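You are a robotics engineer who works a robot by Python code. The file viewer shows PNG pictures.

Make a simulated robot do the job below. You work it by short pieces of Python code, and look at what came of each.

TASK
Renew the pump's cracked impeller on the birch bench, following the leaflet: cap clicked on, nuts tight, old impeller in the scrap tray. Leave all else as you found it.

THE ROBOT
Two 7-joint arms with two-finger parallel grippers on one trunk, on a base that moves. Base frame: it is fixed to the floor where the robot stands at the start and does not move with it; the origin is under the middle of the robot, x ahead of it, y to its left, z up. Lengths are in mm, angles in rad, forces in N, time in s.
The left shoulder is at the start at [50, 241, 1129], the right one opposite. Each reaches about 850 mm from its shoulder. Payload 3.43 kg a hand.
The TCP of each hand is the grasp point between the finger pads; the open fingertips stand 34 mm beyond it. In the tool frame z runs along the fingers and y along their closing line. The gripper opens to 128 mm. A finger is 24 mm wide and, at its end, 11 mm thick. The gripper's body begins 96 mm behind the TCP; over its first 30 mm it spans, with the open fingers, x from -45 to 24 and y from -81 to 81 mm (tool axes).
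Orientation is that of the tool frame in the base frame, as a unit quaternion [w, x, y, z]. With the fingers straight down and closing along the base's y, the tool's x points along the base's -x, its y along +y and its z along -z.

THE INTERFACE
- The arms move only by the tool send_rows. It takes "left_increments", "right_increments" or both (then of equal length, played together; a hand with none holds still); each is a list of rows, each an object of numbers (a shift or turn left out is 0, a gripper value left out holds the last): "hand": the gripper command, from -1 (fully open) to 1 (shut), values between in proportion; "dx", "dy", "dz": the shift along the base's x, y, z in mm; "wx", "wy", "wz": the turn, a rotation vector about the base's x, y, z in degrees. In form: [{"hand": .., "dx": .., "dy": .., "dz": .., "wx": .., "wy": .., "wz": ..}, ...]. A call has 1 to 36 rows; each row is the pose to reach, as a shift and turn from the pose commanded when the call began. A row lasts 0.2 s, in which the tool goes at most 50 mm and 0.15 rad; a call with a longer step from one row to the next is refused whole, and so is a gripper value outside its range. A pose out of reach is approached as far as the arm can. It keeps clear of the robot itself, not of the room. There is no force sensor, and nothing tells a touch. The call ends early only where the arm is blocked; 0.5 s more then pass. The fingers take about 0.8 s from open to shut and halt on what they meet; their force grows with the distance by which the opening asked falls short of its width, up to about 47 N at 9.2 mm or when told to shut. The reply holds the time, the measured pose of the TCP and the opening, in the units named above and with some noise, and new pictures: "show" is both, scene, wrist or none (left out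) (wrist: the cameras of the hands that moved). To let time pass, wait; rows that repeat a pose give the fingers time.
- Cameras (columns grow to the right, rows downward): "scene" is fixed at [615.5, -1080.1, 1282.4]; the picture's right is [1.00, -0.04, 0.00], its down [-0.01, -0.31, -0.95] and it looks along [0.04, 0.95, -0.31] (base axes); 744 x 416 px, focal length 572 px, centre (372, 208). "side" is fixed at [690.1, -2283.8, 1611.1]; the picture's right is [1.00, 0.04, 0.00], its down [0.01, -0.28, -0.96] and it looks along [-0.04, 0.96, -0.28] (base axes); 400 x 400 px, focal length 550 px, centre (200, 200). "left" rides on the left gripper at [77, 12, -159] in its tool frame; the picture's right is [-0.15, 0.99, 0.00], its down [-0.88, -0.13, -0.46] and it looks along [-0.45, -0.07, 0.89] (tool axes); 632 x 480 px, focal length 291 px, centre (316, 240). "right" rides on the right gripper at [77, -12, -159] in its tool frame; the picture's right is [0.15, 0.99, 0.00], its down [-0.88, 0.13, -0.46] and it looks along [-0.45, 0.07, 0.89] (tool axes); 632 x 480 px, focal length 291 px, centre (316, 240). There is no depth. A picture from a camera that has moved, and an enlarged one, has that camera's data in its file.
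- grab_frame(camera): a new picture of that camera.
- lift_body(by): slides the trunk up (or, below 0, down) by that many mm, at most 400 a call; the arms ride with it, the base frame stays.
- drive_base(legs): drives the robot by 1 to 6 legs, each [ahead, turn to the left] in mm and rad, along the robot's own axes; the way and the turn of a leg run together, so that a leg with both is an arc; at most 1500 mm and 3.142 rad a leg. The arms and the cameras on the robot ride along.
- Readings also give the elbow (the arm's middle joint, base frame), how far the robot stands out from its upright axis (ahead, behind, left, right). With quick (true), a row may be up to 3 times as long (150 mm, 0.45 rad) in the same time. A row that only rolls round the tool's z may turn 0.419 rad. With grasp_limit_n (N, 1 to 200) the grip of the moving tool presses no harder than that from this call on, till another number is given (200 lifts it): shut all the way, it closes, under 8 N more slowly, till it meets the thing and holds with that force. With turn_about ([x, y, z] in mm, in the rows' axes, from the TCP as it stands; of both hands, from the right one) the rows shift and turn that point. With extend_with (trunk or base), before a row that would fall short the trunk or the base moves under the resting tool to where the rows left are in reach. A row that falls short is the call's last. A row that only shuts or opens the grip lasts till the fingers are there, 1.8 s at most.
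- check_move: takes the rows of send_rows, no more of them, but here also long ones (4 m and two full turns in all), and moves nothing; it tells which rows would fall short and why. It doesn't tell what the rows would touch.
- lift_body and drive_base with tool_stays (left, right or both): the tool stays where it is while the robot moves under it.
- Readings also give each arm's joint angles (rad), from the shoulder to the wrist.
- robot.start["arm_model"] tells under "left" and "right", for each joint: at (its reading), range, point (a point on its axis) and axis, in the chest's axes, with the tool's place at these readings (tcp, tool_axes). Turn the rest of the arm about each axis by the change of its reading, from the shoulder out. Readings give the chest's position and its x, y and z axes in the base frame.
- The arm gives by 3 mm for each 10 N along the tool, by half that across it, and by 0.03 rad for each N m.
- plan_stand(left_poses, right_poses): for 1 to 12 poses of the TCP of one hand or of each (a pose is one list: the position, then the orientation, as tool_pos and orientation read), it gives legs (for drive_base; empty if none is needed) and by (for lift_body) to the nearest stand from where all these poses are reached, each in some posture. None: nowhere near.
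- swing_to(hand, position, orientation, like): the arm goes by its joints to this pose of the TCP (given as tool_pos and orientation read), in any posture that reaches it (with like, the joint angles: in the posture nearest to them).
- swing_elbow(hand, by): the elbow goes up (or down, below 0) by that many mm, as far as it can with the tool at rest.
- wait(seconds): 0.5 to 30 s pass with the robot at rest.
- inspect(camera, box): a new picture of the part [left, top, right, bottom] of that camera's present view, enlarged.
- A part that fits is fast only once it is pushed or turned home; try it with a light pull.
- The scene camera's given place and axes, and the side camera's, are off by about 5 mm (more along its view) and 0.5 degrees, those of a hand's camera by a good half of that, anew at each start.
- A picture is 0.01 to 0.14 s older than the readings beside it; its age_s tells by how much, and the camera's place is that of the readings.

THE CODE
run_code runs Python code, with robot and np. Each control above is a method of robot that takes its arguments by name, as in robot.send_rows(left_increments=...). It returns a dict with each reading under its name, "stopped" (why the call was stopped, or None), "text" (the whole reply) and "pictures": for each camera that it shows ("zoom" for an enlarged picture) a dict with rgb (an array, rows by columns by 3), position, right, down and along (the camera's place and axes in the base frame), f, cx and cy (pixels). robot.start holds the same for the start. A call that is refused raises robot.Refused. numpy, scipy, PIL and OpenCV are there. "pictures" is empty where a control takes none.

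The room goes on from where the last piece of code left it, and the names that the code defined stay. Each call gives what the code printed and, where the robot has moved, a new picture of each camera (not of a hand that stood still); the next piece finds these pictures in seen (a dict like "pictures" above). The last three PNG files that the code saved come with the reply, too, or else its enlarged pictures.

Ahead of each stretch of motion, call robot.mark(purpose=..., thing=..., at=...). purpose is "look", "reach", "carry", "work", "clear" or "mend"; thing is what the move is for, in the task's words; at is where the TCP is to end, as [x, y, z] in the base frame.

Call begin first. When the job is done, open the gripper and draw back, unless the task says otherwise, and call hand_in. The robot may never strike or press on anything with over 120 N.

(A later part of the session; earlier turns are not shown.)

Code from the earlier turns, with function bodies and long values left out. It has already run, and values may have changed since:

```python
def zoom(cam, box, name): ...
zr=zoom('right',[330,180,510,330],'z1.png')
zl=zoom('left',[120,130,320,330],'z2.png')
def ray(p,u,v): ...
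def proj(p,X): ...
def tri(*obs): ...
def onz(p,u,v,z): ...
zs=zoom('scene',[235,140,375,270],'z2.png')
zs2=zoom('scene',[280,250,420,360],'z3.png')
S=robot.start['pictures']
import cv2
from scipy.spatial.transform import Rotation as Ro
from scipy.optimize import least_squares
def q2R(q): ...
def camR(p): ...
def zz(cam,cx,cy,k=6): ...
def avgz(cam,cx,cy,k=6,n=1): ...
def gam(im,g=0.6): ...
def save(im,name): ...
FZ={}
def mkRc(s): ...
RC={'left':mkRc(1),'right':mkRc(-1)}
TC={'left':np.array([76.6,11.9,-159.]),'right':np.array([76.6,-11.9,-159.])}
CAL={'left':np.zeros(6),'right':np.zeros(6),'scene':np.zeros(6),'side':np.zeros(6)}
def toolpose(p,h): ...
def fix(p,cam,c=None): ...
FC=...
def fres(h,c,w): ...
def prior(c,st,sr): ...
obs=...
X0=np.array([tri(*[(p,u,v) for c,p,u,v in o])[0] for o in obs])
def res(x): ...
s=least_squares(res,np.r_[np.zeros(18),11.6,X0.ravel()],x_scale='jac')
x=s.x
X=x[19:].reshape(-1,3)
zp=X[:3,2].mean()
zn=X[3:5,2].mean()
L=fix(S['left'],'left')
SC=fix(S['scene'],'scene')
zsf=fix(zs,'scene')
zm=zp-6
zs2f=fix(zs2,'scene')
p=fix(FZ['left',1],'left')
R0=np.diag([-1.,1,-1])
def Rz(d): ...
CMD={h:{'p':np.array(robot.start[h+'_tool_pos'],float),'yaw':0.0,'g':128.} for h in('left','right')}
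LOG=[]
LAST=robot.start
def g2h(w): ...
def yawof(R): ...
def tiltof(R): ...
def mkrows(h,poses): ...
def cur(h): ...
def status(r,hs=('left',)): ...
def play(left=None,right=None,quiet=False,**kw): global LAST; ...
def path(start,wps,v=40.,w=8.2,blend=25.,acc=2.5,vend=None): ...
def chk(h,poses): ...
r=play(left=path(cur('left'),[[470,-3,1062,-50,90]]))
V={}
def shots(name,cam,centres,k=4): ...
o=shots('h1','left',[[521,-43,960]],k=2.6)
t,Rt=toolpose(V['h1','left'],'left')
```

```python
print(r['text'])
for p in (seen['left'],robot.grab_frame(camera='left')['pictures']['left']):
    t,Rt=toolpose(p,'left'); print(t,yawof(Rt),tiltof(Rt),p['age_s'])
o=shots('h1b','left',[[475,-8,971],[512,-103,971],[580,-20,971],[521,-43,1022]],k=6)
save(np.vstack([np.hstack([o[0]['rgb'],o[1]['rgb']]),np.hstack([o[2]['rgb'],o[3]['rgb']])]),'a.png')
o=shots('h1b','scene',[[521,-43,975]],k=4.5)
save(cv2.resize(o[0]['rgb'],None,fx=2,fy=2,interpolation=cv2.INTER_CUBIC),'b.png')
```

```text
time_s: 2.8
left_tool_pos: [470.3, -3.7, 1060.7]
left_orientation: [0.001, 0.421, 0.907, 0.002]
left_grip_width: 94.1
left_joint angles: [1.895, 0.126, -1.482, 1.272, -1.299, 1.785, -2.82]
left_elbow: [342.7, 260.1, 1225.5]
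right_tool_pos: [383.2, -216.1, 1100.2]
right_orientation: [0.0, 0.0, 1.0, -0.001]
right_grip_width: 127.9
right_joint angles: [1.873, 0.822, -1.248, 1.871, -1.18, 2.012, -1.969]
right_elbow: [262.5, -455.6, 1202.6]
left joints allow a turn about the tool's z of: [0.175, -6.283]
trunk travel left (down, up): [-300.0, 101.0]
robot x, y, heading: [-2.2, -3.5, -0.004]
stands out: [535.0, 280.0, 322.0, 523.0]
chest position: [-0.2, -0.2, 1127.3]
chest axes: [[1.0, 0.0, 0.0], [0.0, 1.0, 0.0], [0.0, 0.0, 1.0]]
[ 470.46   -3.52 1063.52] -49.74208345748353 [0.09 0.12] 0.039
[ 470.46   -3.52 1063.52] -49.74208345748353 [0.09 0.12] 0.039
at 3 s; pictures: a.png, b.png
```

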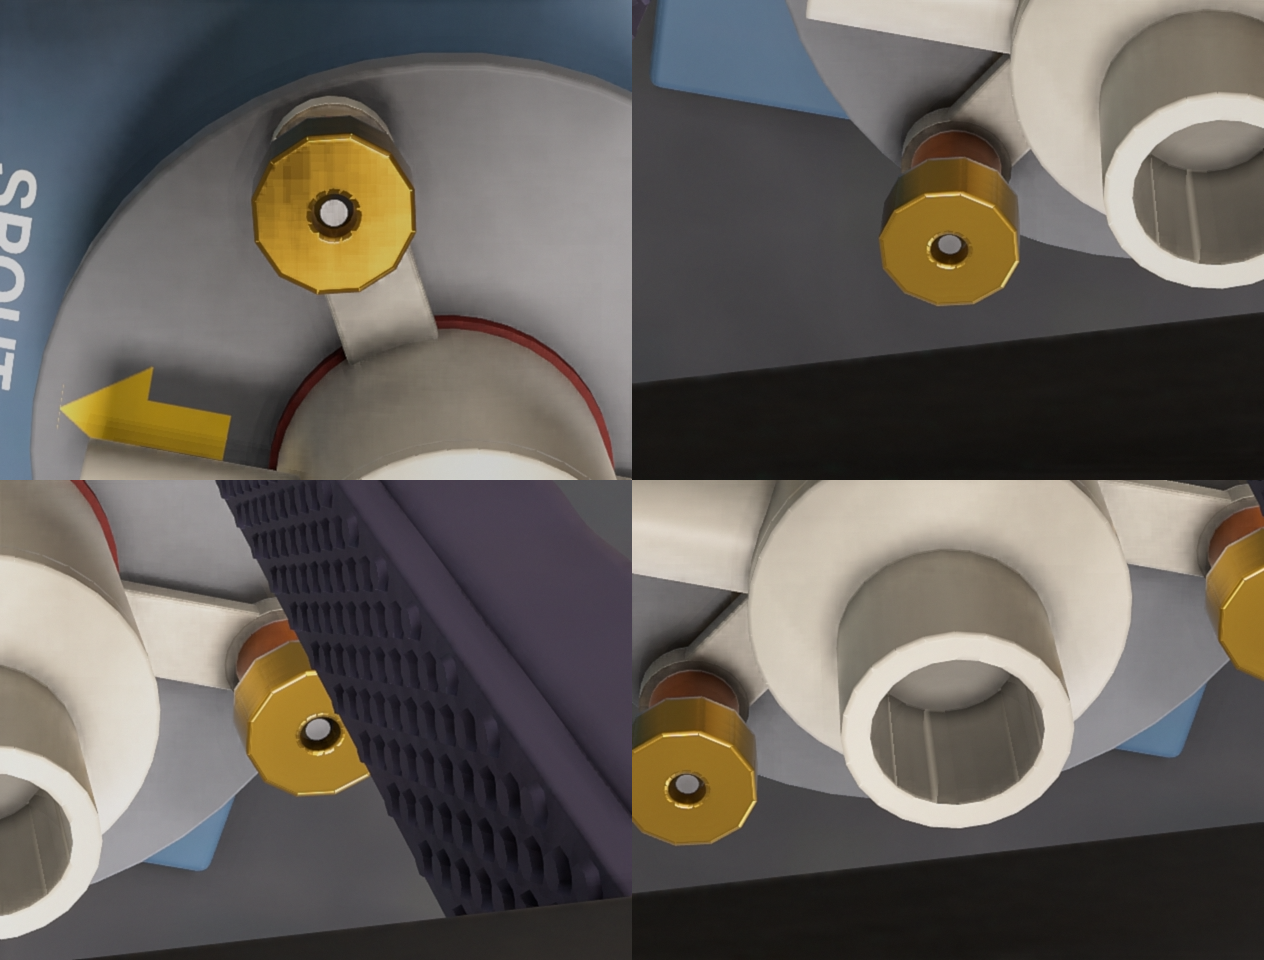

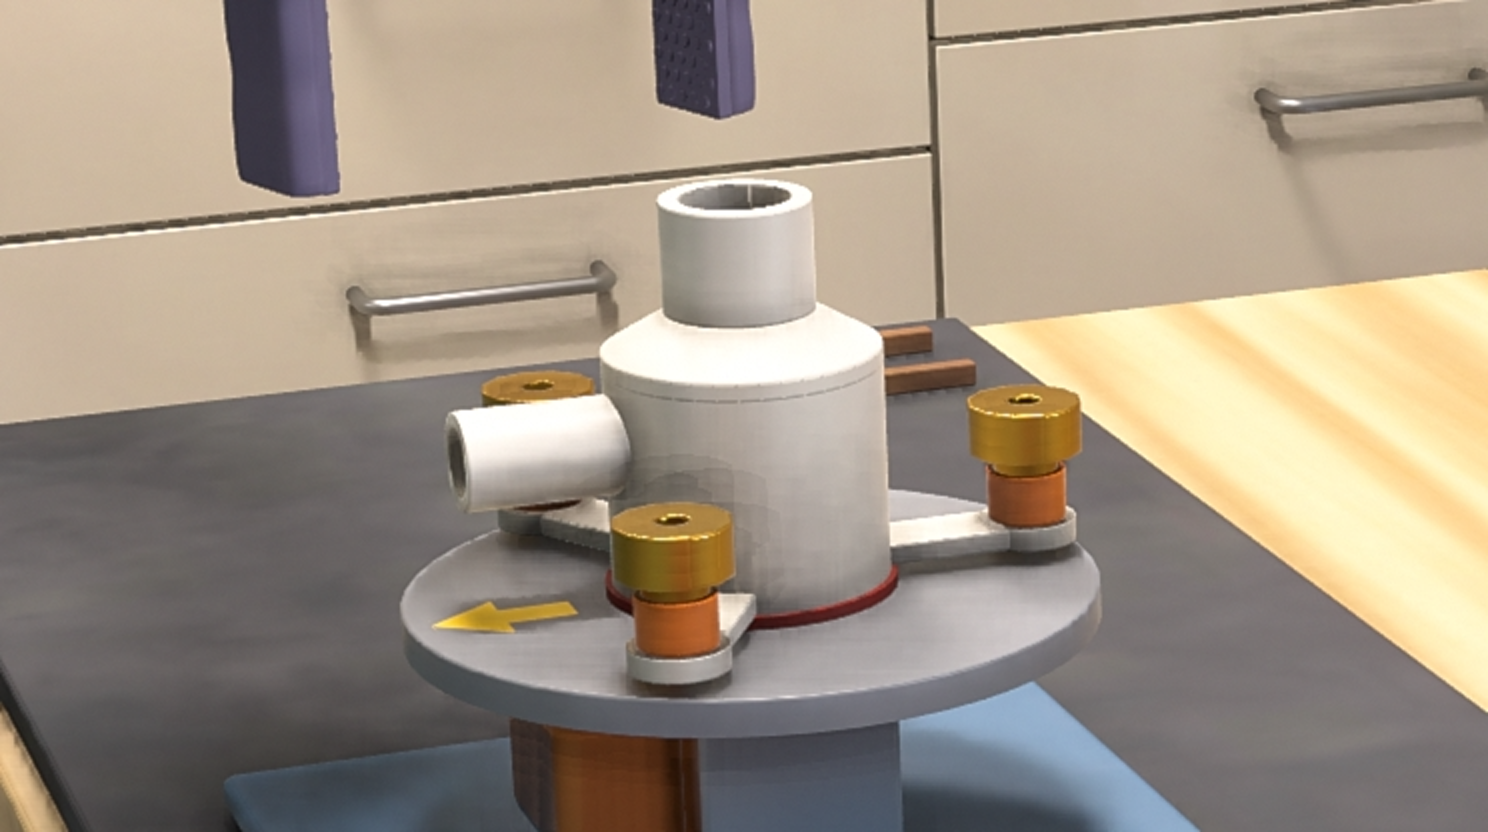

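```python
p=robot.grab_frame(camera='right')['pictures']['right']; print(toolpose(p,'right')[0],toolpose(S['right'],'right')[0],toolpose(S['left'],'left')[0])
OB={ # name: list of (cam,p,u,v,sigma)
 'pl1':[('scene',zs,234,375,2),('right',zr,79,124,2),('left',zl,106,187,2)],
 'pl2':[('scene',zs,171,268,2),('right',zr,487,45,2),('left',zl,353,34,2)],
 'pl3':[('scene',zs,461,235,2),('left',zl,526,302,2),('left',V['h1','left',0],550,15,2)],
 'imp':[('scene',zs2,228,72,1.5),('left',zl,49,337,1.5),('right',S['right'],287.5,268,1)],
 'A':[('scene',V['h1b','scene',0],336.5,260,1),('right',zr,219,363,1),('left',V['h1b','left',1],317,249,1.5)],
 'B':[('scene',V['h1b','scene',0],269.5,192.5,1),('left',V['h1b','left',0],334.5,214.5,1.5)],
 'C':[('scene',V['h1b','scene',0],512.5,199.5,1),('left',zl,350,422,1),('left',V['h1b','left',2],320,253,1.5)],
 'H':[('scene',V['h1b','scene',0],367.5,98.5,1),('left',V['h1b','left',3],326,252,2)],
 'arrow':[('scene',V['h1b','scene',0],217,313.5,1.5),('left',zl,210,199,1),('left',V['h1b','left',0],60,408,2)],
}
PT={}
EXTRA=[lambda P,C:[(P['pl1'][2]-P['pl2'][2])/.3,(P['pl1'][2]-P['pl3'][2])/.3,(P['A'][2]-P['B'][2])/.2,(P['A'][2]-P['C'][2])/.2]]
def BA(verbose=True):
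    names=list(OB); X0=np.array([PT[n] if n in PT else tri(*[(fix(p,c),u,v) for c,p,u,v,s in OB[n]])[0] for n in names])
    def res(x,det=False):
        C={'left':x[:6],'right':x[6:12],'scene':x[12:18]}; P=dict(zip(names,x[19:].reshape(-1,3)))
        r=fres('left',C['left'],x[18])+fres('right',C['right'],x[18])+prior(C['left'],2.5,.3)+prior(C['right'],2.5,.3)+prior(C['scene'],6,.5)
        if det: print('fingers',np.round(r[:16],1))
        for n in names:
            e=[]
            for c,p,u,v,s in OB[n]: e+=list((proj(fix(p,c,C[c]),P[n])-(u,v))/s)
            if det: print(n,P[n],np.round(e,1))
            r+=e
        for f in EXTRA: r+=list(f(P,C))
        return np.array(r)
    s=least_squares(res,np.r_[CAL['left'],CAL['right'],CAL['scene'],11.6,X0.ravel()],x_scale='jac')
    x=s.x
    for i,c in enumerate(('left','right','scene')):
        CAL[c]=x[6*i:6*i+6].copy(); print(c,CAL[c][:3],np.degrees(CAL[c][3:]))
    PT.update(zip(names,x[19:].reshape(-1,3)))
    print('cost',s.cost,'w',x[18])
    if verbose: res(x,True)
    cov=np.linalg.inv(s.jac.T@s.jac); sd=np.sqrt(np.diag(cov)); print('sd B',sd[19:].reshape(-1,3)[names.index('B')])
BA()
c=(PT['A']+PT['B']+PT['C'])/3; print(c,[ (np.linalg.norm((PT[k]-PT['H'])[:2]).round(1), np.degrees(np.arctan2(*(PT[k]-PT['H'])[1::-1])).round(1)) for k in ('A','B','C','arrow')])
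```

```text
[ 383.3  -215.68 1100.03] [ 383.31 -215.69 1100.03] [ 426.85  107.89 1104.22]
left [0.85 1.85 2.06] [-0.24 -0.24 -0.05]
right [ 1.97 -1.88 -2.32] [-0.35 -0.06  0.18]
scene [-2.08  5.71  0.95] [-0.37 -0.03  0.24]
cost 15.940917383826465 w 11.677403877998964
fingers [ 0.2  0.5  0.7 -0.1 -0.1 -0.5  0.3  1.2  0.2  0.4 -0.1 -0.6  0.3 -0.1  0.2 -0.6]
pl1 [ 460.86 -159.48  877.57] [ 0.4  0.4 -0.2  0.3  0.2 -1. ]
pl2 [399.03   7.35 877.65] [ 0.7  1.6  0.6 -0.2 -0.3  0.1]
pl3 [576.08  72.17 877.43] [-2.  -1.2  0.   0.6  0.7  0.8]
imp [ 551.36 -233.87  887.49] [-0.6  0.2  0.3  0.1 -0.3  1.2]
A [ 512.27 -103.69  972.81] [-0.5 -0.1 -0.6  0.3  0.2 -0.4]
B [474.79  -2.87 972.8 ] [ 0.5 -0.3 -0.3 -0.1]
C [580.47 -20.76 972.8 ] [-0.   0.2 -0.8  1.5 -0.1 -0.7]
H [ 522.58  -42.34 1023.71] [ 0.6 -0.3 -0.4 -0.2]
arrow [458.12 -66.94 938.96] [-0.1  0.  -0.4  0.   0.3 -0.2]
sd B [0.33 0.33 0.94]
[522.51 -42.44 972.8 ] [(np.float64(62.2), np.float64(-99.5)), (np.float64(62.0), np.float64(140.5)), (np.float64(61.8), np.float64(20.4)), (np.float64(69.0), np.float64(-159.1))]
at 3 s; pictures: none, as the robot has not moved
```

```python
PC=np.array([522.5,-42.4]); 
ST={k:PC+62*np.array([np.cos(np.radians(a)),np.sin(np.radians(a))]) for k,a in (('A',-99.55),('B',140.45),('C',20.45))}
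print(ST)
def frontz(p,xy,rad,v):
    d=np.array(p['position'][:2])-xy; d/=np.linalg.norm(d); P=xy+rad*d
    from scipy.optimize import brentq
    return brentq(lambda z: proj(p,[P[0],P[1],z])[1]-v,800,1150)
def circ(p,c,rad,n=72,a0=0):
    a=np.radians(a0)+np.linspace(0,2*np.pi,n+1); return proj(p,np.stack([c[0]+rad*np.cos(a),c[1]+rad*np.sin(a),np.full(n+1,c[2])],1))
def over(p,circles,scale=1,col=(255,0,0),g=1.0,dots=True):
    im=cv2.resize(gam(p['rgb'],g),None,fx=scale,fy=scale,interpolation=cv2.INTER_CUBIC).copy()
    for c in circles:
        cc,rad=c[0],c[1]; n=c[2] if len(c)>2 else 36; a0=c[3] if len(c)>3 else 0
        uv=circ(p,cc,rad,n,a0)*scale-0.5
        for q in uv: cv2.circle(im,(int(round(q[0]*8)),int(round(q[1]*8))),9,col,-1,cv2.LINE_AA,3)
    return im
ps=fix(V['h1b','scene',0],'scene')
for nm,rad,v in (('nut top',12,538),('nut bot',12,591),('collar bot',8,600),('spacer bot',8.3,657),('lug top',10.4,662),('lug bot',10.4,684)):
    print(nm,round(frontz(ps,ST['A'],rad,v/2),1))
for nm,rad,v in (('inlet top',16,217),('inlet bot',16,327),('cyl top',29,388),('hous bot',29,617),('disc top',72,703),('disc bot',72,738)):
    print(nm,round(frontz(ps,PC,rad,v/2),1))
pb=fix(V['h1b','left',0],'left')
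for u,v in ((329,134),(369,142),(401,169),(416,208),(407,252),(378,284),(337,294),(295,285),(263,255),(253,212),(262,171),(291,144)):
    P=onz(pb,u,v,972.8)[:2]-ST['B']; print(np.linalg.norm(P).round(2),(np.degrees(np.arctan2(P[1],P[0]))%30).round(1),end=' | ')
cs=[]
for k in 'ABC': cs+=[([*ST[k],972.8],12,24),([*ST[k],960.8],12,24),([*ST[k],946],8.2,24)]
cs+=[([*PC,1023.7],16),([*PC,995],29),([*PC,938.8],72,72)]
save(over(ps,cs,2),'a.png')
save(over(fix(V['h1','left',0],'left'),cs,2),'b.png')
```

```text
{'A': array([ 512.21, -103.54]), 'B': array([474.69,  -2.92]), 'C': array([580.59, -20.74])}
nut top 972.7
nut bot 961.7
collar bot 958.6
spacer bot 946.7
lug top 946.4
lug bot 941.7
inlet top 1023.3
inlet bot 1000.0
cyl top 990.6
hous bot 941.4
disc top 937.5
disc bot 930.1
11.99 5.1 | 11.94 6.5 | 11.97 6.5 | 12.23 6.3 | 12.46 4.0 | 12.77 3.9 | 12.42 4.6 | 12.38 4.2 | 12.22 2.6 | 11.89 0.1 | 12.33 29.9 | 12.2 2.4 |
at 3 s; pictures: a.png, b.png
```

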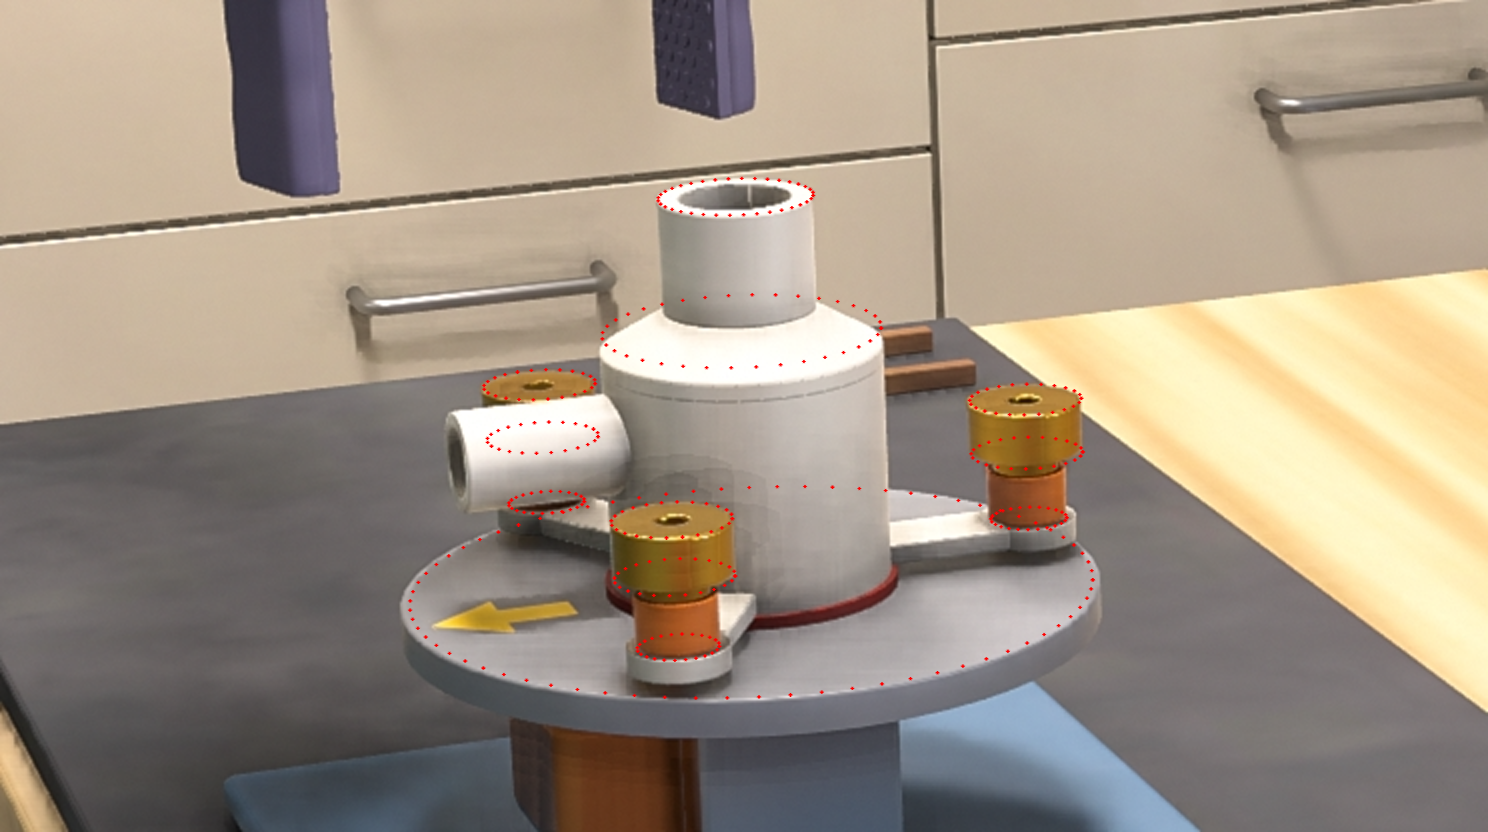

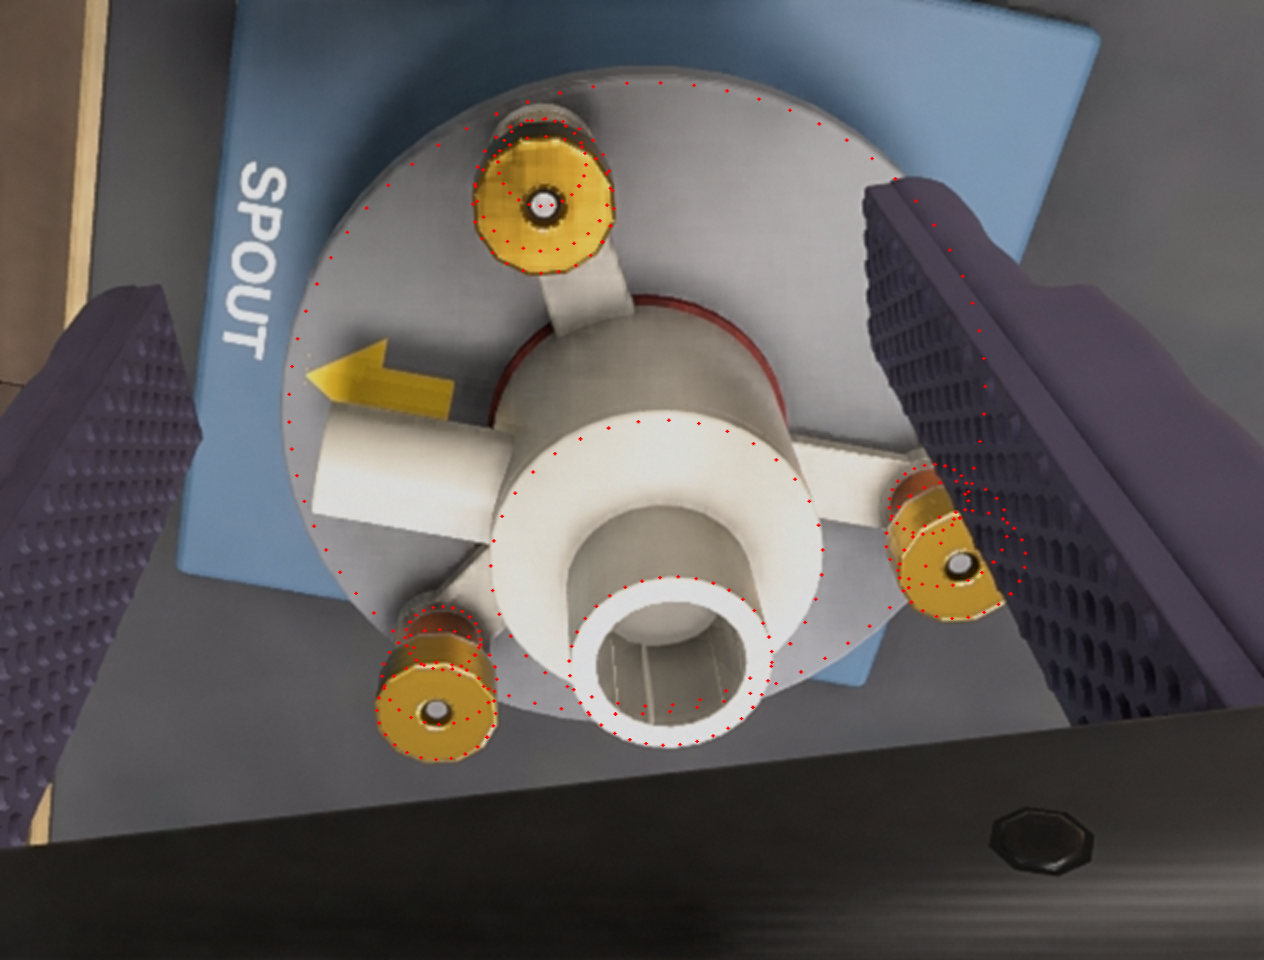

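```python
from scipy.ndimage import map_coordinates, gaussian_filter
from scipy.optimize import minimize
def toolpt(p0,h,u,v,axis,val):
    t,Rt=toolpose(p0,h); o,d=ray(fix(p0,h),u,v); o=Rt.T@(o-t); d=Rt.T@d; return o+d*(val-o[axis])/d[axis]
print(toolpt(V['h1','left',0],'left',865/2,188/2,2,34),toolpt(V['h1','left',0],'left',161/2,286/2,2,34))
def edge_score(p,img,P,N,d=0.25):
    a=proj(p,P+N*d)-0.5;b=proj(p,P-N*d)-0.5
    ia=np.stack([map_coordinates(img[...,k],[a[:,1],a[:,0]],order=1,mode='nearest') for k in range(3)],1)
    ib=np.stack([map_coordinates(img[...,k],[b[:,1],b[:,0]],order=1,mode='nearest') for k in range(3)],1)
    return np.sqrt(np.linalg.norm(ia-ib,axis=1))
def poly(c,rad,ph,n=12,m=8):
    a=np.radians(ph)+np.arange(n+1)*2*np.pi/n; C=np.stack([np.cos(a),np.sin(a),0*a],1)*rad
    t=(np.arange(m)+.5)/m
    P=(C[:-1,None]*(1-t)[None,:,None]+C[1:,None]*t[None,:,None]).reshape(-1,3)+c
    am=(a[:-1]+a[1:])/2; N=np.repeat(np.stack([np.cos(am),np.sin(am),0*am],1),m,0)
    return P,N
def fitnut(p,c0,rad=12.1,rng=1.5):
    img=gaussian_filter(p['rgb'].astype(float),(1,1,0)); best=[]
    f=lambda x:-edge_score(p,img,*poly(np.array([x[0],x[1],c0[2]]),x[3],x[2])).mean()
    for dx in np.arange(-rng,rng+.01,.5):
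        for dy in np.arange(-rng,rng+.01,.5):
            for ph in range(0,30,5):
                x=[c0[0]+dx,c0[1]+dy,ph,rad]; best.append((f(x),x))
    best.sort(key=lambda a:a[0]); out=[]
    for _,x in best[:4]:
        x=np.array(x,float); s=minimize(f,x,method='Nelder-Mead',options=dict(initial_simplex=np.vstack([x,x+np.diag([.2,.2,2,.1])]),xatol=.02,fatol=1e-4)); out.append((s.fun,s.x))
    out.sort(key=lambda a:a[0]); x=out[0][1]; x[2]%=30
    return x
ims=[];NF={}
for k,i in (('B',0),('A',1),('C',2)):
    p=fix(V['h1b','left',i],'left'); x=fitnut(p,[*ST[k],972.6]); NF[k]=x; print(k,x)
    u,v=proj(p,[x[0],x[1],972.6]).astype(int)
    ims.append(over(p,[([x[0],x[1],972.6],x[3],12,x[2])],2)[2*v-200:2*v+200,2*u-200:2*u+200])
save(np.hstack(ims),'a.png')
```

```text
[11.34 47.28 34.  ] [ 11.69 -47.17  34.  ]
B [474.9   -3.04  20.5   11.83]
A [ 512.15 -104.08   19.96   12.27]
C [581.07 -21.08  20.19  12.35]
at 3 s; pictures: a.png
```

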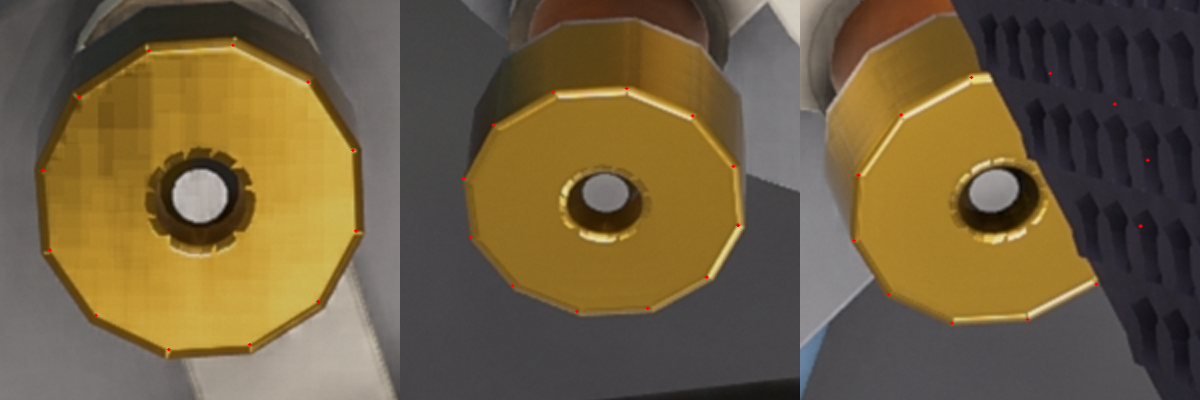

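```python
def now(h):
    p=robot.grab_frame(camera=h)['pictures'][h]; t,Rt=toolpose(p,h); c=CMD[h]
    print(h,'actual',t,'err',t-c['p'],'yawerr %.2f'%((yawof(Rt)-c['yaw']+180)%360-180),'tilt',tiltof(Rt)); return t,Rt
robot.mark(purpose='reach',thing='first nut',at=[474.7,-3,995])
r=play(left=path(cur('left'),[[474.4,-2.6,1025,-54.8,35],[474.4,-2.6,994.2,-54.8,35]],v=22,blend=10))
t,Rt=now('left')
o=shots('gB','left',[[*ST['B'],972]],k=6); p=fix(o[0],'left')
x=fitnut(p,[*ST['B'],972.6]); print(x, Rt.T@(np.r_[x[:2],972.6]-t))
save(over(p,[([x[0],x[1],972.6],x[3],12,x[2])],1),'a.png')
o=shots('gB','scene',[[*ST['B'],975]],k=6); save(o[0]['rgb'],'b.png')
```

```text
t=4.2 left pos [473.9, -0.6, 993.7] cmd [474.4  -2.6 994.2] yawerr 0.03 yaw -54.8 tilt [-0.05 -0.1 ] w 34.8 j [1.778, 0.162, -1.532, 1.365, -1.382, 1.681, -2.882] stop None
left actual [473.66  -0.7  994.58] err [-0.74  1.9   0.38] yawerr 0.18 tilt [-0.03 -0.16]
[473.93  -1.75  20.53  12.42] [-0.97 -0.34 21.98]
at 4 s; pictures: scene, left, side, a.png, b.png
```

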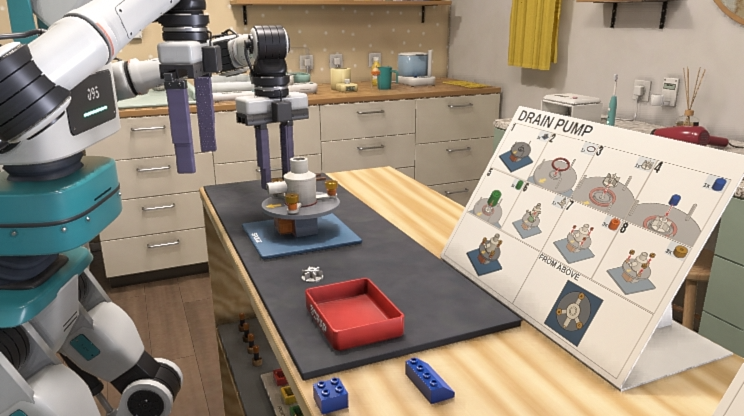

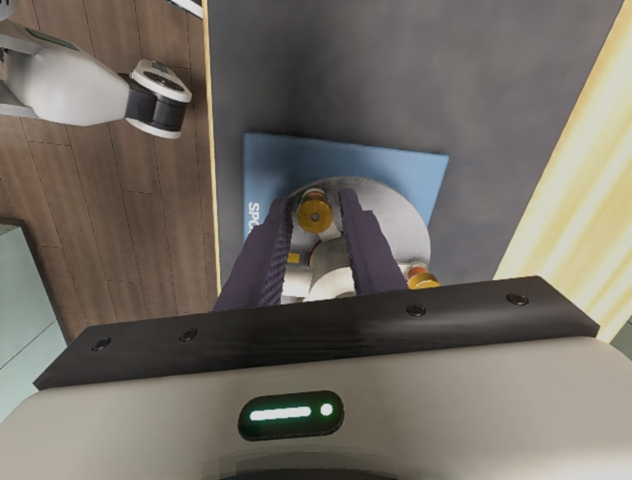

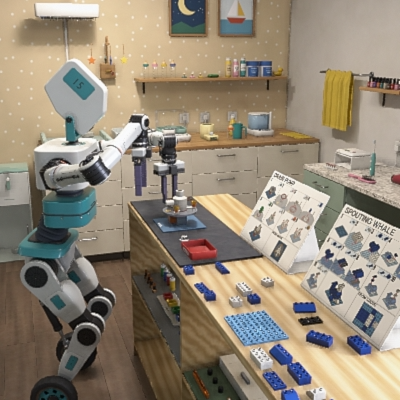

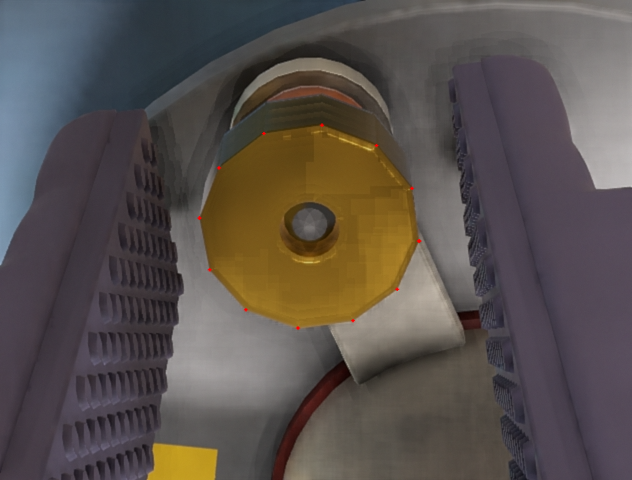

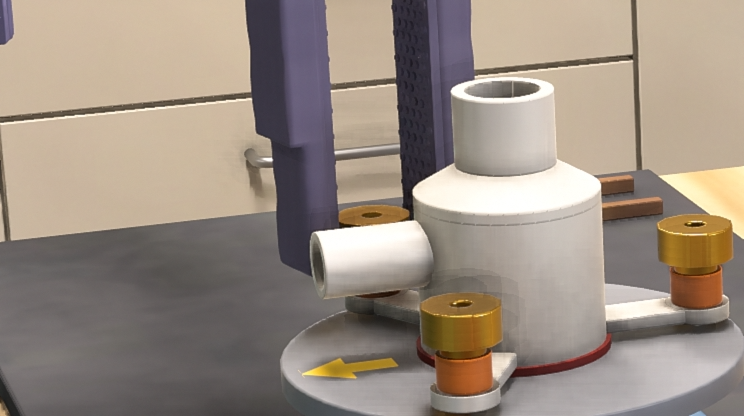

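```python
o=shots('gB2','left',[PT['pl2'],PT['pl3'],[*ST['C'],965],PT['H']],k=6)
save(np.vstack([np.hstack([o[0]['rgb'],o[1]['rgb']]),np.hstack([o[2]['rgb'],o[3]['rgb']])]),'a.png')
save(cv2.resize(gam(V['gB','left',0]['rgb']),None,fx=2,fy=2,interpolation=cv2.INTER_CUBIC),'b.png')
for n,i in (('pl2',0),('pl3',1),('C',2)): print(n,proj(fix(o[i],'left'),PT[n]))
```

```text
pl2 [314.44 241.05]
pl3 [316.92 237.68]
C [334.76 278.79]
at 4 s; pictures: a.png, b.png
```

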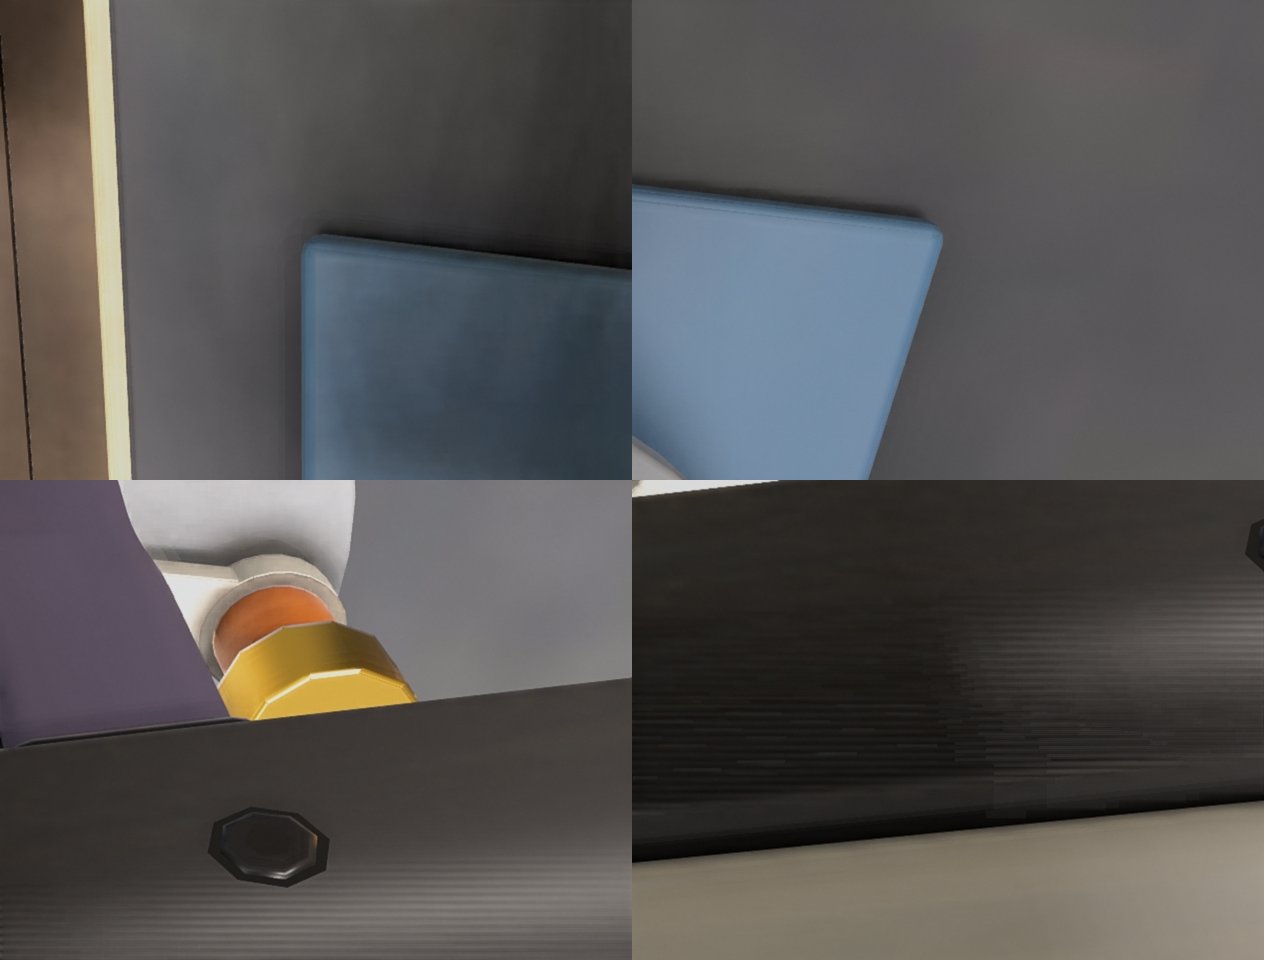

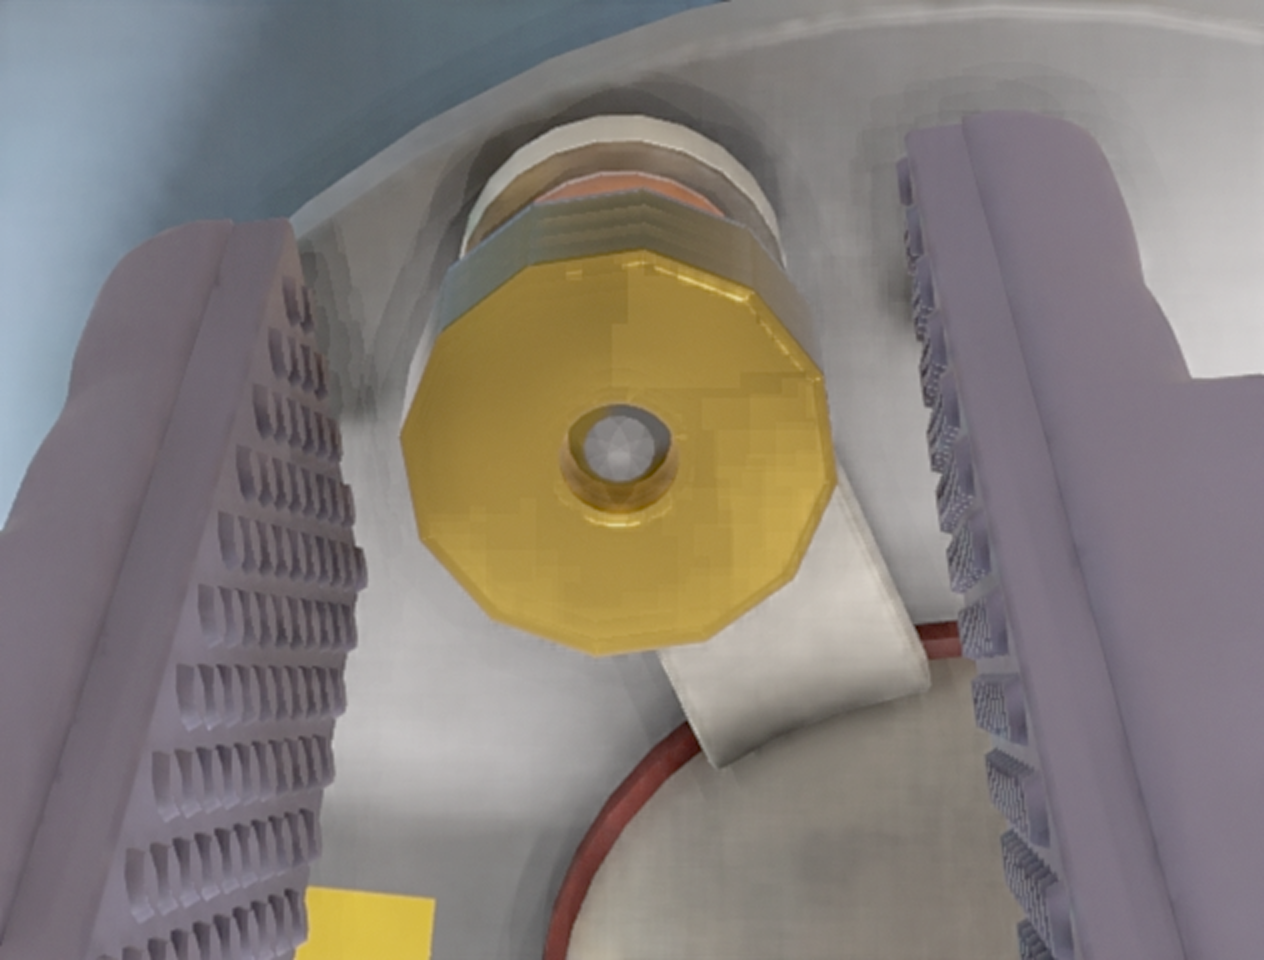

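```python
def addobs(name,cam,p,X,s=1.0,replace=None):
    u,v=proj(fix(p,cam),X); OB.setdefault(name,[])
    OB[name]=[o for o in OB[name] if o[1] is not p]+[(cam,p,u,v,s)]
addobs('B','left',V['gB','left',0],[473.93,-1.75,972.6],1.0)
for k,i in (('B',0),('A',1),('C',2)): addobs(k,'left',V['h1b','left',i],[*NF[k][:2],972.6],1.0)
OB['pl2'].append(('left',V['gB2','left',0],305,238,4)); OB['pl3'].append(('left',V['gB2','left',1],311,230,4))
OB['B'].append(('scene',V['gB','scene',0],373,214,1.2)); OB['A'].append(('scene',V['gB','scene',0],461.5,303.5,1.2)); OB['C'].append(('scene',V['gB','scene',0],694.5,224,1.2))
# finger corner observations: cam, picture, hand, picture giving the tool pose, opening, sy, sx, u, v, sigma
FO=[]
for h in FC:
    for (sy,sx),uv in FC[h].items(): FO.append((h,FZ[h,sy],h,FZ[h,sy],127.9,sy,sx,*uv,2 if sx==1 else 3))
p=V['gB','left',0]; FO+=[('left',p,'left',p,34.8,-1,1,145.5,110.5,1.5),('left',p,'left',p,34.8,1,1,453,66.5,1.5)]
p=V['h1b','scene',0]; q=V['h1b','left']
FO+=[('scene',p,'left',q,93.5,1,1,328.5,52,1.5),('scene',p,'left',q,93.5,1,-1,361,59.5,1.5),('scene',p,'left',q,93.5,-1,-1,169.5,95.5,1.5)]
FP=np.array([11.6,0.8,34.])
def BA(verbose=True):
    global FP
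    names=list(OB); X0=np.array([PT[n] if n in PT else tri(*[(fix(p,c),u,v) for c,p,u,v,s in OB[n]])[0] for n in names])
    TP=[toolpose(o[3],o[2]) for o in FO]
    def res(x,det=False):
        C={'left':x[:6],'right':x[6:12],'scene':x[12:18]}; fp=x[18:21]; P=dict(zip(names,x[21:].reshape(-1,3)))
        r=[]
        for (cam,p,h,q,w,sy,sx,u,v,s),(t,Rt) in zip(FO,TP):
            r+=list((proj(fix(p,cam,C[cam]),t+Rt@np.array([fp[0]*sx,sy*(w/2+fp[1]),fp[2]]))-(u,v))/s)
        if det: print('fingers',np.round(r,1))
        r+=prior(C['left'],2.5,.3)+prior(C['right'],2.5,.3)+prior(C['scene'],6,.5)+[(fp[2]-33.7)/.4,(fp[1]-.8)/.6]
        for n in names:
            e=[]
            for c,p,u,v,s in OB[n]: e+=list((proj(fix(p,c,C[c]),P[n])-(u,v))/s)
            if det: print(n,P[n],np.round(e,1))
            r+=e
        for f in EXTRA: r+=list(f(P,C))
        return np.array(r)
    s=least_squares(res,np.r_[CAL['left'],CAL['right'],CAL['scene'],FP,X0.ravel()],x_scale='jac',loss='soft_l1',f_scale=2)
    x=s.x
    for i,c in enumerate(('left','right','scene')):
        CAL[c]=x[6*i:6*i+6].copy(); print(c,CAL[c][:3],np.degrees(CAL[c][3:]))
    PT.update(zip(names,x[21:].reshape(-1,3))); FP=x[18:21]
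    print('cost',s.cost,'finger',FP)
    if verbose: res(x,True)
BA()
t,Rt=now('left'); print(Rt.T@(PT['B']-t))
```

```text
left [ 0.46  3.59 -0.41] [ 0.13 -0.12 -0.23]
right [ 0.98 -1.67 -5.01] [-0.39  0.21  0.13]
scene [-0.95  5.92 -2.64] [-0.25 -0.1   0.43]
cost 36.103876538710416 finger [11.74  0.81 33.79]
fingers [ 0.4 -0.2  0.3 -0.7  0.   0.1  0.3  1.5  0.2  0.3 -0.4 -1.1  0.   0.3 -0.1 -0.7 -0.8 -0.7  0.  -0.1  0.5 -1.2 -0.4 -0.6  2.  -0.3]
pl1 [ 459.78 -158.69  880.2 ] [ 0.3  0.  -0.2  0.2  0.1 -0.9]
pl2 [397.24   8.06 880.31] [ 0.2  1.8  0.4 -0.8  0.1 -0.1  0.5  0.2]
pl3 [573.93  74.12 880.06] [-3.1 -1.5  0.8  0.8 -0.1  0.2  0.2  0.5]
imp [ 550.66 -232.9   888.96] [-0.5  0.2  0.3  0.2 -0.3  0.9]
A [ 511.7  -102.48  975.08] [-0.4 -0.1  0.1  0.7  0.1  0.1 -0.4  0.2]
B [473.74  -1.29 975.12] [-0.   0.5  0.6  2.2 -0.4 -5.8 -0.5  0.6]
C [580.1  -19.48 975.09] [-0.1  0.2 -0.1  3.4 -0.5 -0.5  0.6 -0.2]
H [ 522.09  -41.18 1026.3 ] [ 0.4 -0.2 -0.2 -0.1]
arrow [457.34 -65.91 941.44] [ 0.1  0.1  0.6  0.6 -0.7  0. ]
left actual [473.66  -0.7  994.58] err [-0.74  1.9   0.38] yawerr 0.18 tilt [-0.03 -0.16]
[-0.49 -0.24 19.46]
at 4 s; pictures: none, as the robot has not moved
```

```python
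robot.mark(purpose='work',thing='first nut',at=[473.9,-1.7,996])
a=np.array([473.9,-1.7,995.7,-54.8,35.])
g=a.copy(); g[4]=0
r=play(left=[a,g,g,g]+[g+[0,0,0,d,0] for d in (3,10,18,26,30)])
t,Rt=now('left')
def nutcheck(name,k,z=None,img=True):
    t,Rt=now('left'); z=t[2]-20.5 if z is None else z
    o=shots(name,'left',[[t[0],t[1],z]],k=6); p=fix(o[0],'left')
    x=fitnut(p,[t[0],t[1],z]); print('nut',x,'in tool',Rt.T@(np.r_[x[:2],z]-t),'phase in tool %.1f'%((x[2]-yawof(Rt))%30))
    im=over(p,[([x[0],x[1],z],x[3],12,x[2])],1,g=.8)
    o=shots(name,'scene',[[*ST[k],970]],k=6)
    save(im,'a.png'); save(o[0]['rgb'],'b.png')
    return x
x=nutcheck('B1','B')
```

```text
t=6.7 left pos [473.4, -0.3, 994.4] cmd [473.9  -1.7 995.7] yawerr -0.27 yaw -24.8 tilt [-0.16 -0.2 ] w 22.2 j [1.81, 0.164, -1.576, 1.367, -1.344, 1.649, -2.368] stop None
left actual [472.43  -0.99 995.56] err [-1.47  0.71 -0.14] yawerr -0.20 tilt [-0.03 -0.12]
left actual [472.43  -0.99 995.56] err [-1.47  0.71 -0.14] yawerr -0.20 tilt [-0.03 -0.12]
nut [472.97  -1.29  14.06  12.38] in tool [-0.61  0.   20.5 ] phase in tool 9.1
at 7 s; pictures: scene, left, side, a.png, b.png
```

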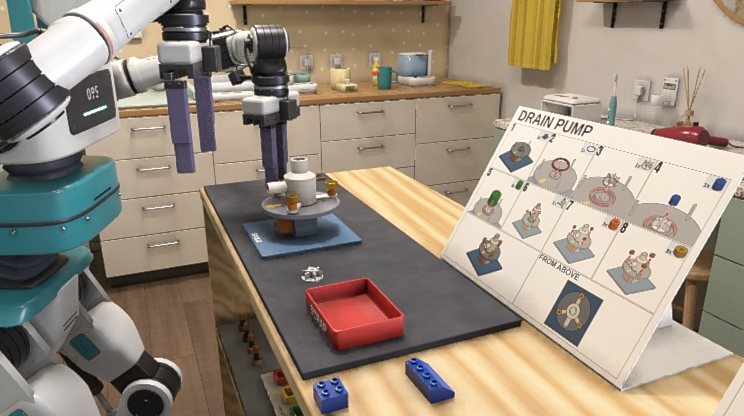

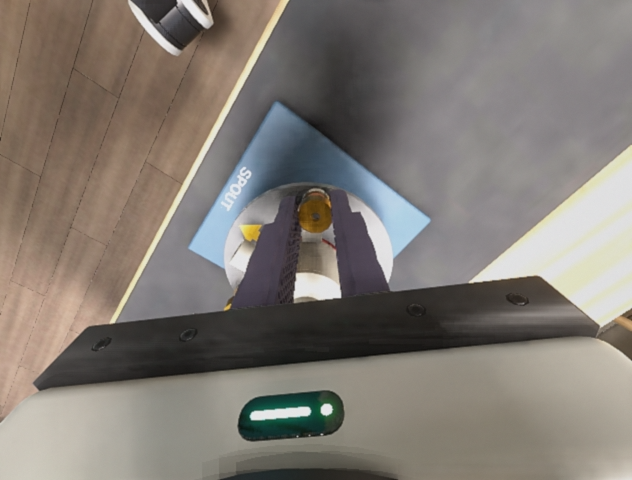

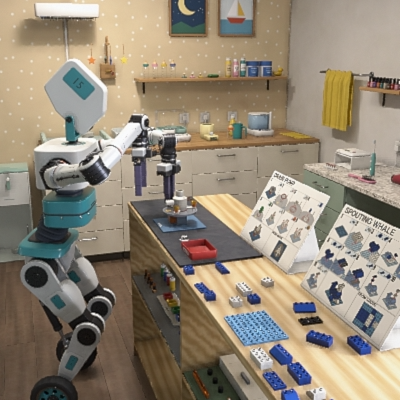

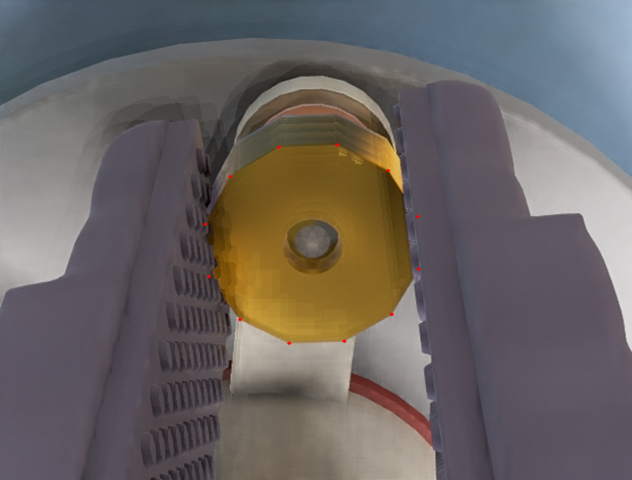

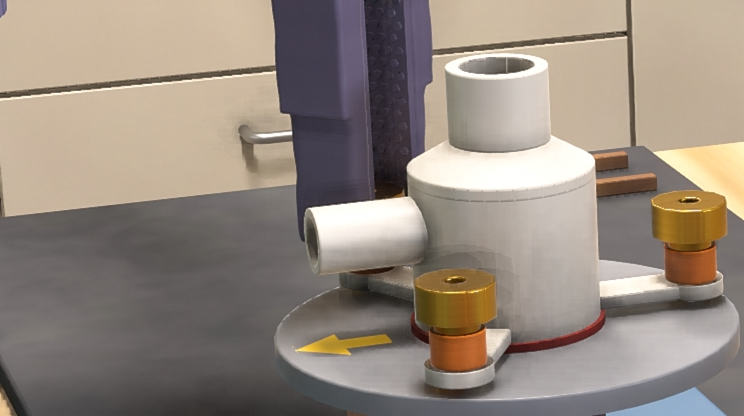

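```python
def roll(start,dyaw,dz=0,w=20,acc=2.5):
    e=np.array(start,float); e[3]+=dyaw; e[2]+=dz
    return path(start,[e],w=w,acc=acc)
try:
    r=play(left=roll(cur('left'),295,2.0))
except robot.Refused as e:
    print('refused',e)
x=nutcheck('B2','B')
```

```text
t=10.7 left pos [475.2, -0.3, 995.0] cmd [473.9  -1.7 997.7] yawerr 0.29 yaw 270.2 tilt [0.24 0.08] w 22.2 j [2.173, 0.065, -2.094, 1.365, -0.864, 1.311, 2.62] stop None
left actual [473.69  -0.15 997.4 ] err [-0.21  1.55 -0.3 ] yawerr 0.41 tilt [0.1  0.14]
nut [473.63  -1.17   8.92  11.96] in tool [-1.07 -0.11 20.5 ] phase in tool 8.3
at 11 s; pictures: scene, left, side, a.png, b.png
```

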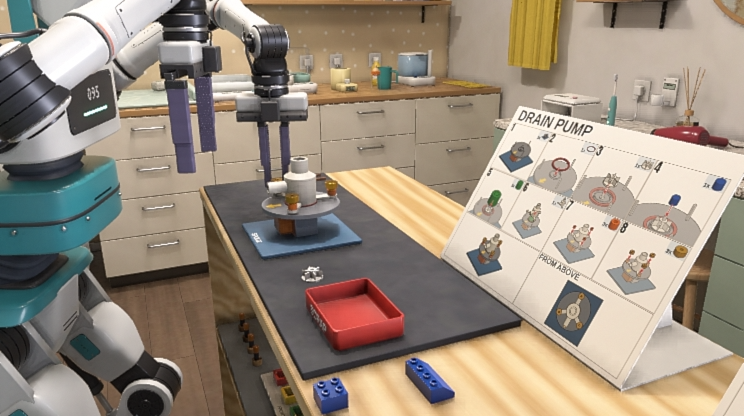

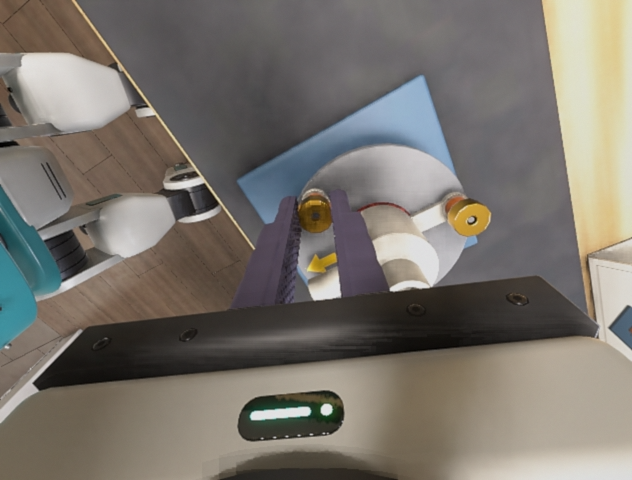

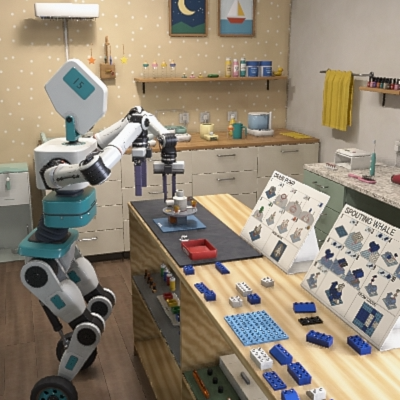

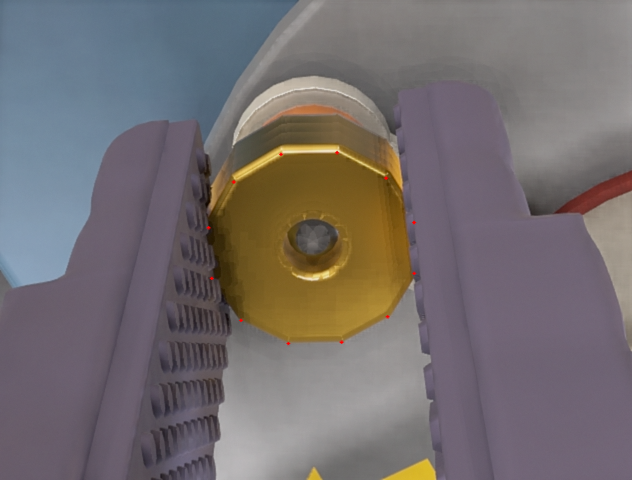

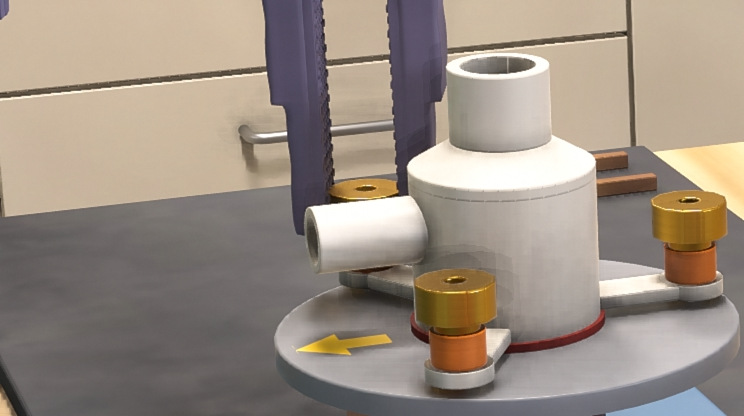

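```python
a=cur('left')
r=play(left=[a+[0,0,1.5,0,0],a+[0,0,3,0,0]])
x=nutcheck('B3','B')
def crop(p,X,w,h,s):
    u,v=proj(p,X); M=np.array([[s,0,w/2-s*u+0.5*s-0.5],[0,s,h/2-s*v+0.5*s-0.5]]); return cv2.warpAffine(p['rgb'],M,(w,h),flags=cv2.INTER_CUBIC)
def strip(names,k,z=975,w=300,h=300,s=3):
    ims=[]
    for n in names:
        p=fix(V[n,'scene',0],'scene'); im=crop(p,[*PT[k][:2],z],w,h,s); 
        sc=(proj(p,[*PT[k][:2],z])[1]-proj(p,[*PT[k][:2],z+1])[1])*s
        for j in range(-15,16): cv2.line(im,(w//2-2-(6 if j%5==0 else 2),int(round(h/2-j*sc))),(w//2-2,int(round(h/2-j*sc))),(255,0,0) if j else (0,0,255),1)
        ims.append(im)
    return np.hstack(ims)
save(strip(['gB','B2','B3'],'B'),'c.png')
```

```text
t=11.2 left pos [475.2, -0.4, 995.1] cmd [ 473.9   -1.7 1000.7] yawerr 0.20 yaw 270.2 tilt [0.16 0.16] w 22.2 j [2.175, 0.065, -2.094, 1.367, -0.864, 1.311, 2.62] stop None
left actual [473.62  -0.12 997.45] err [-0.28  1.58 -3.25] yawerr 0.33 tilt [0.08 0.18]
nut [473.55  -1.12   8.89  11.96] in tool [-1.06 -0.11 20.5 ] phase in tool 8.4
at 11 s; pictures: scene, side, a.png, b.png, c.png
```

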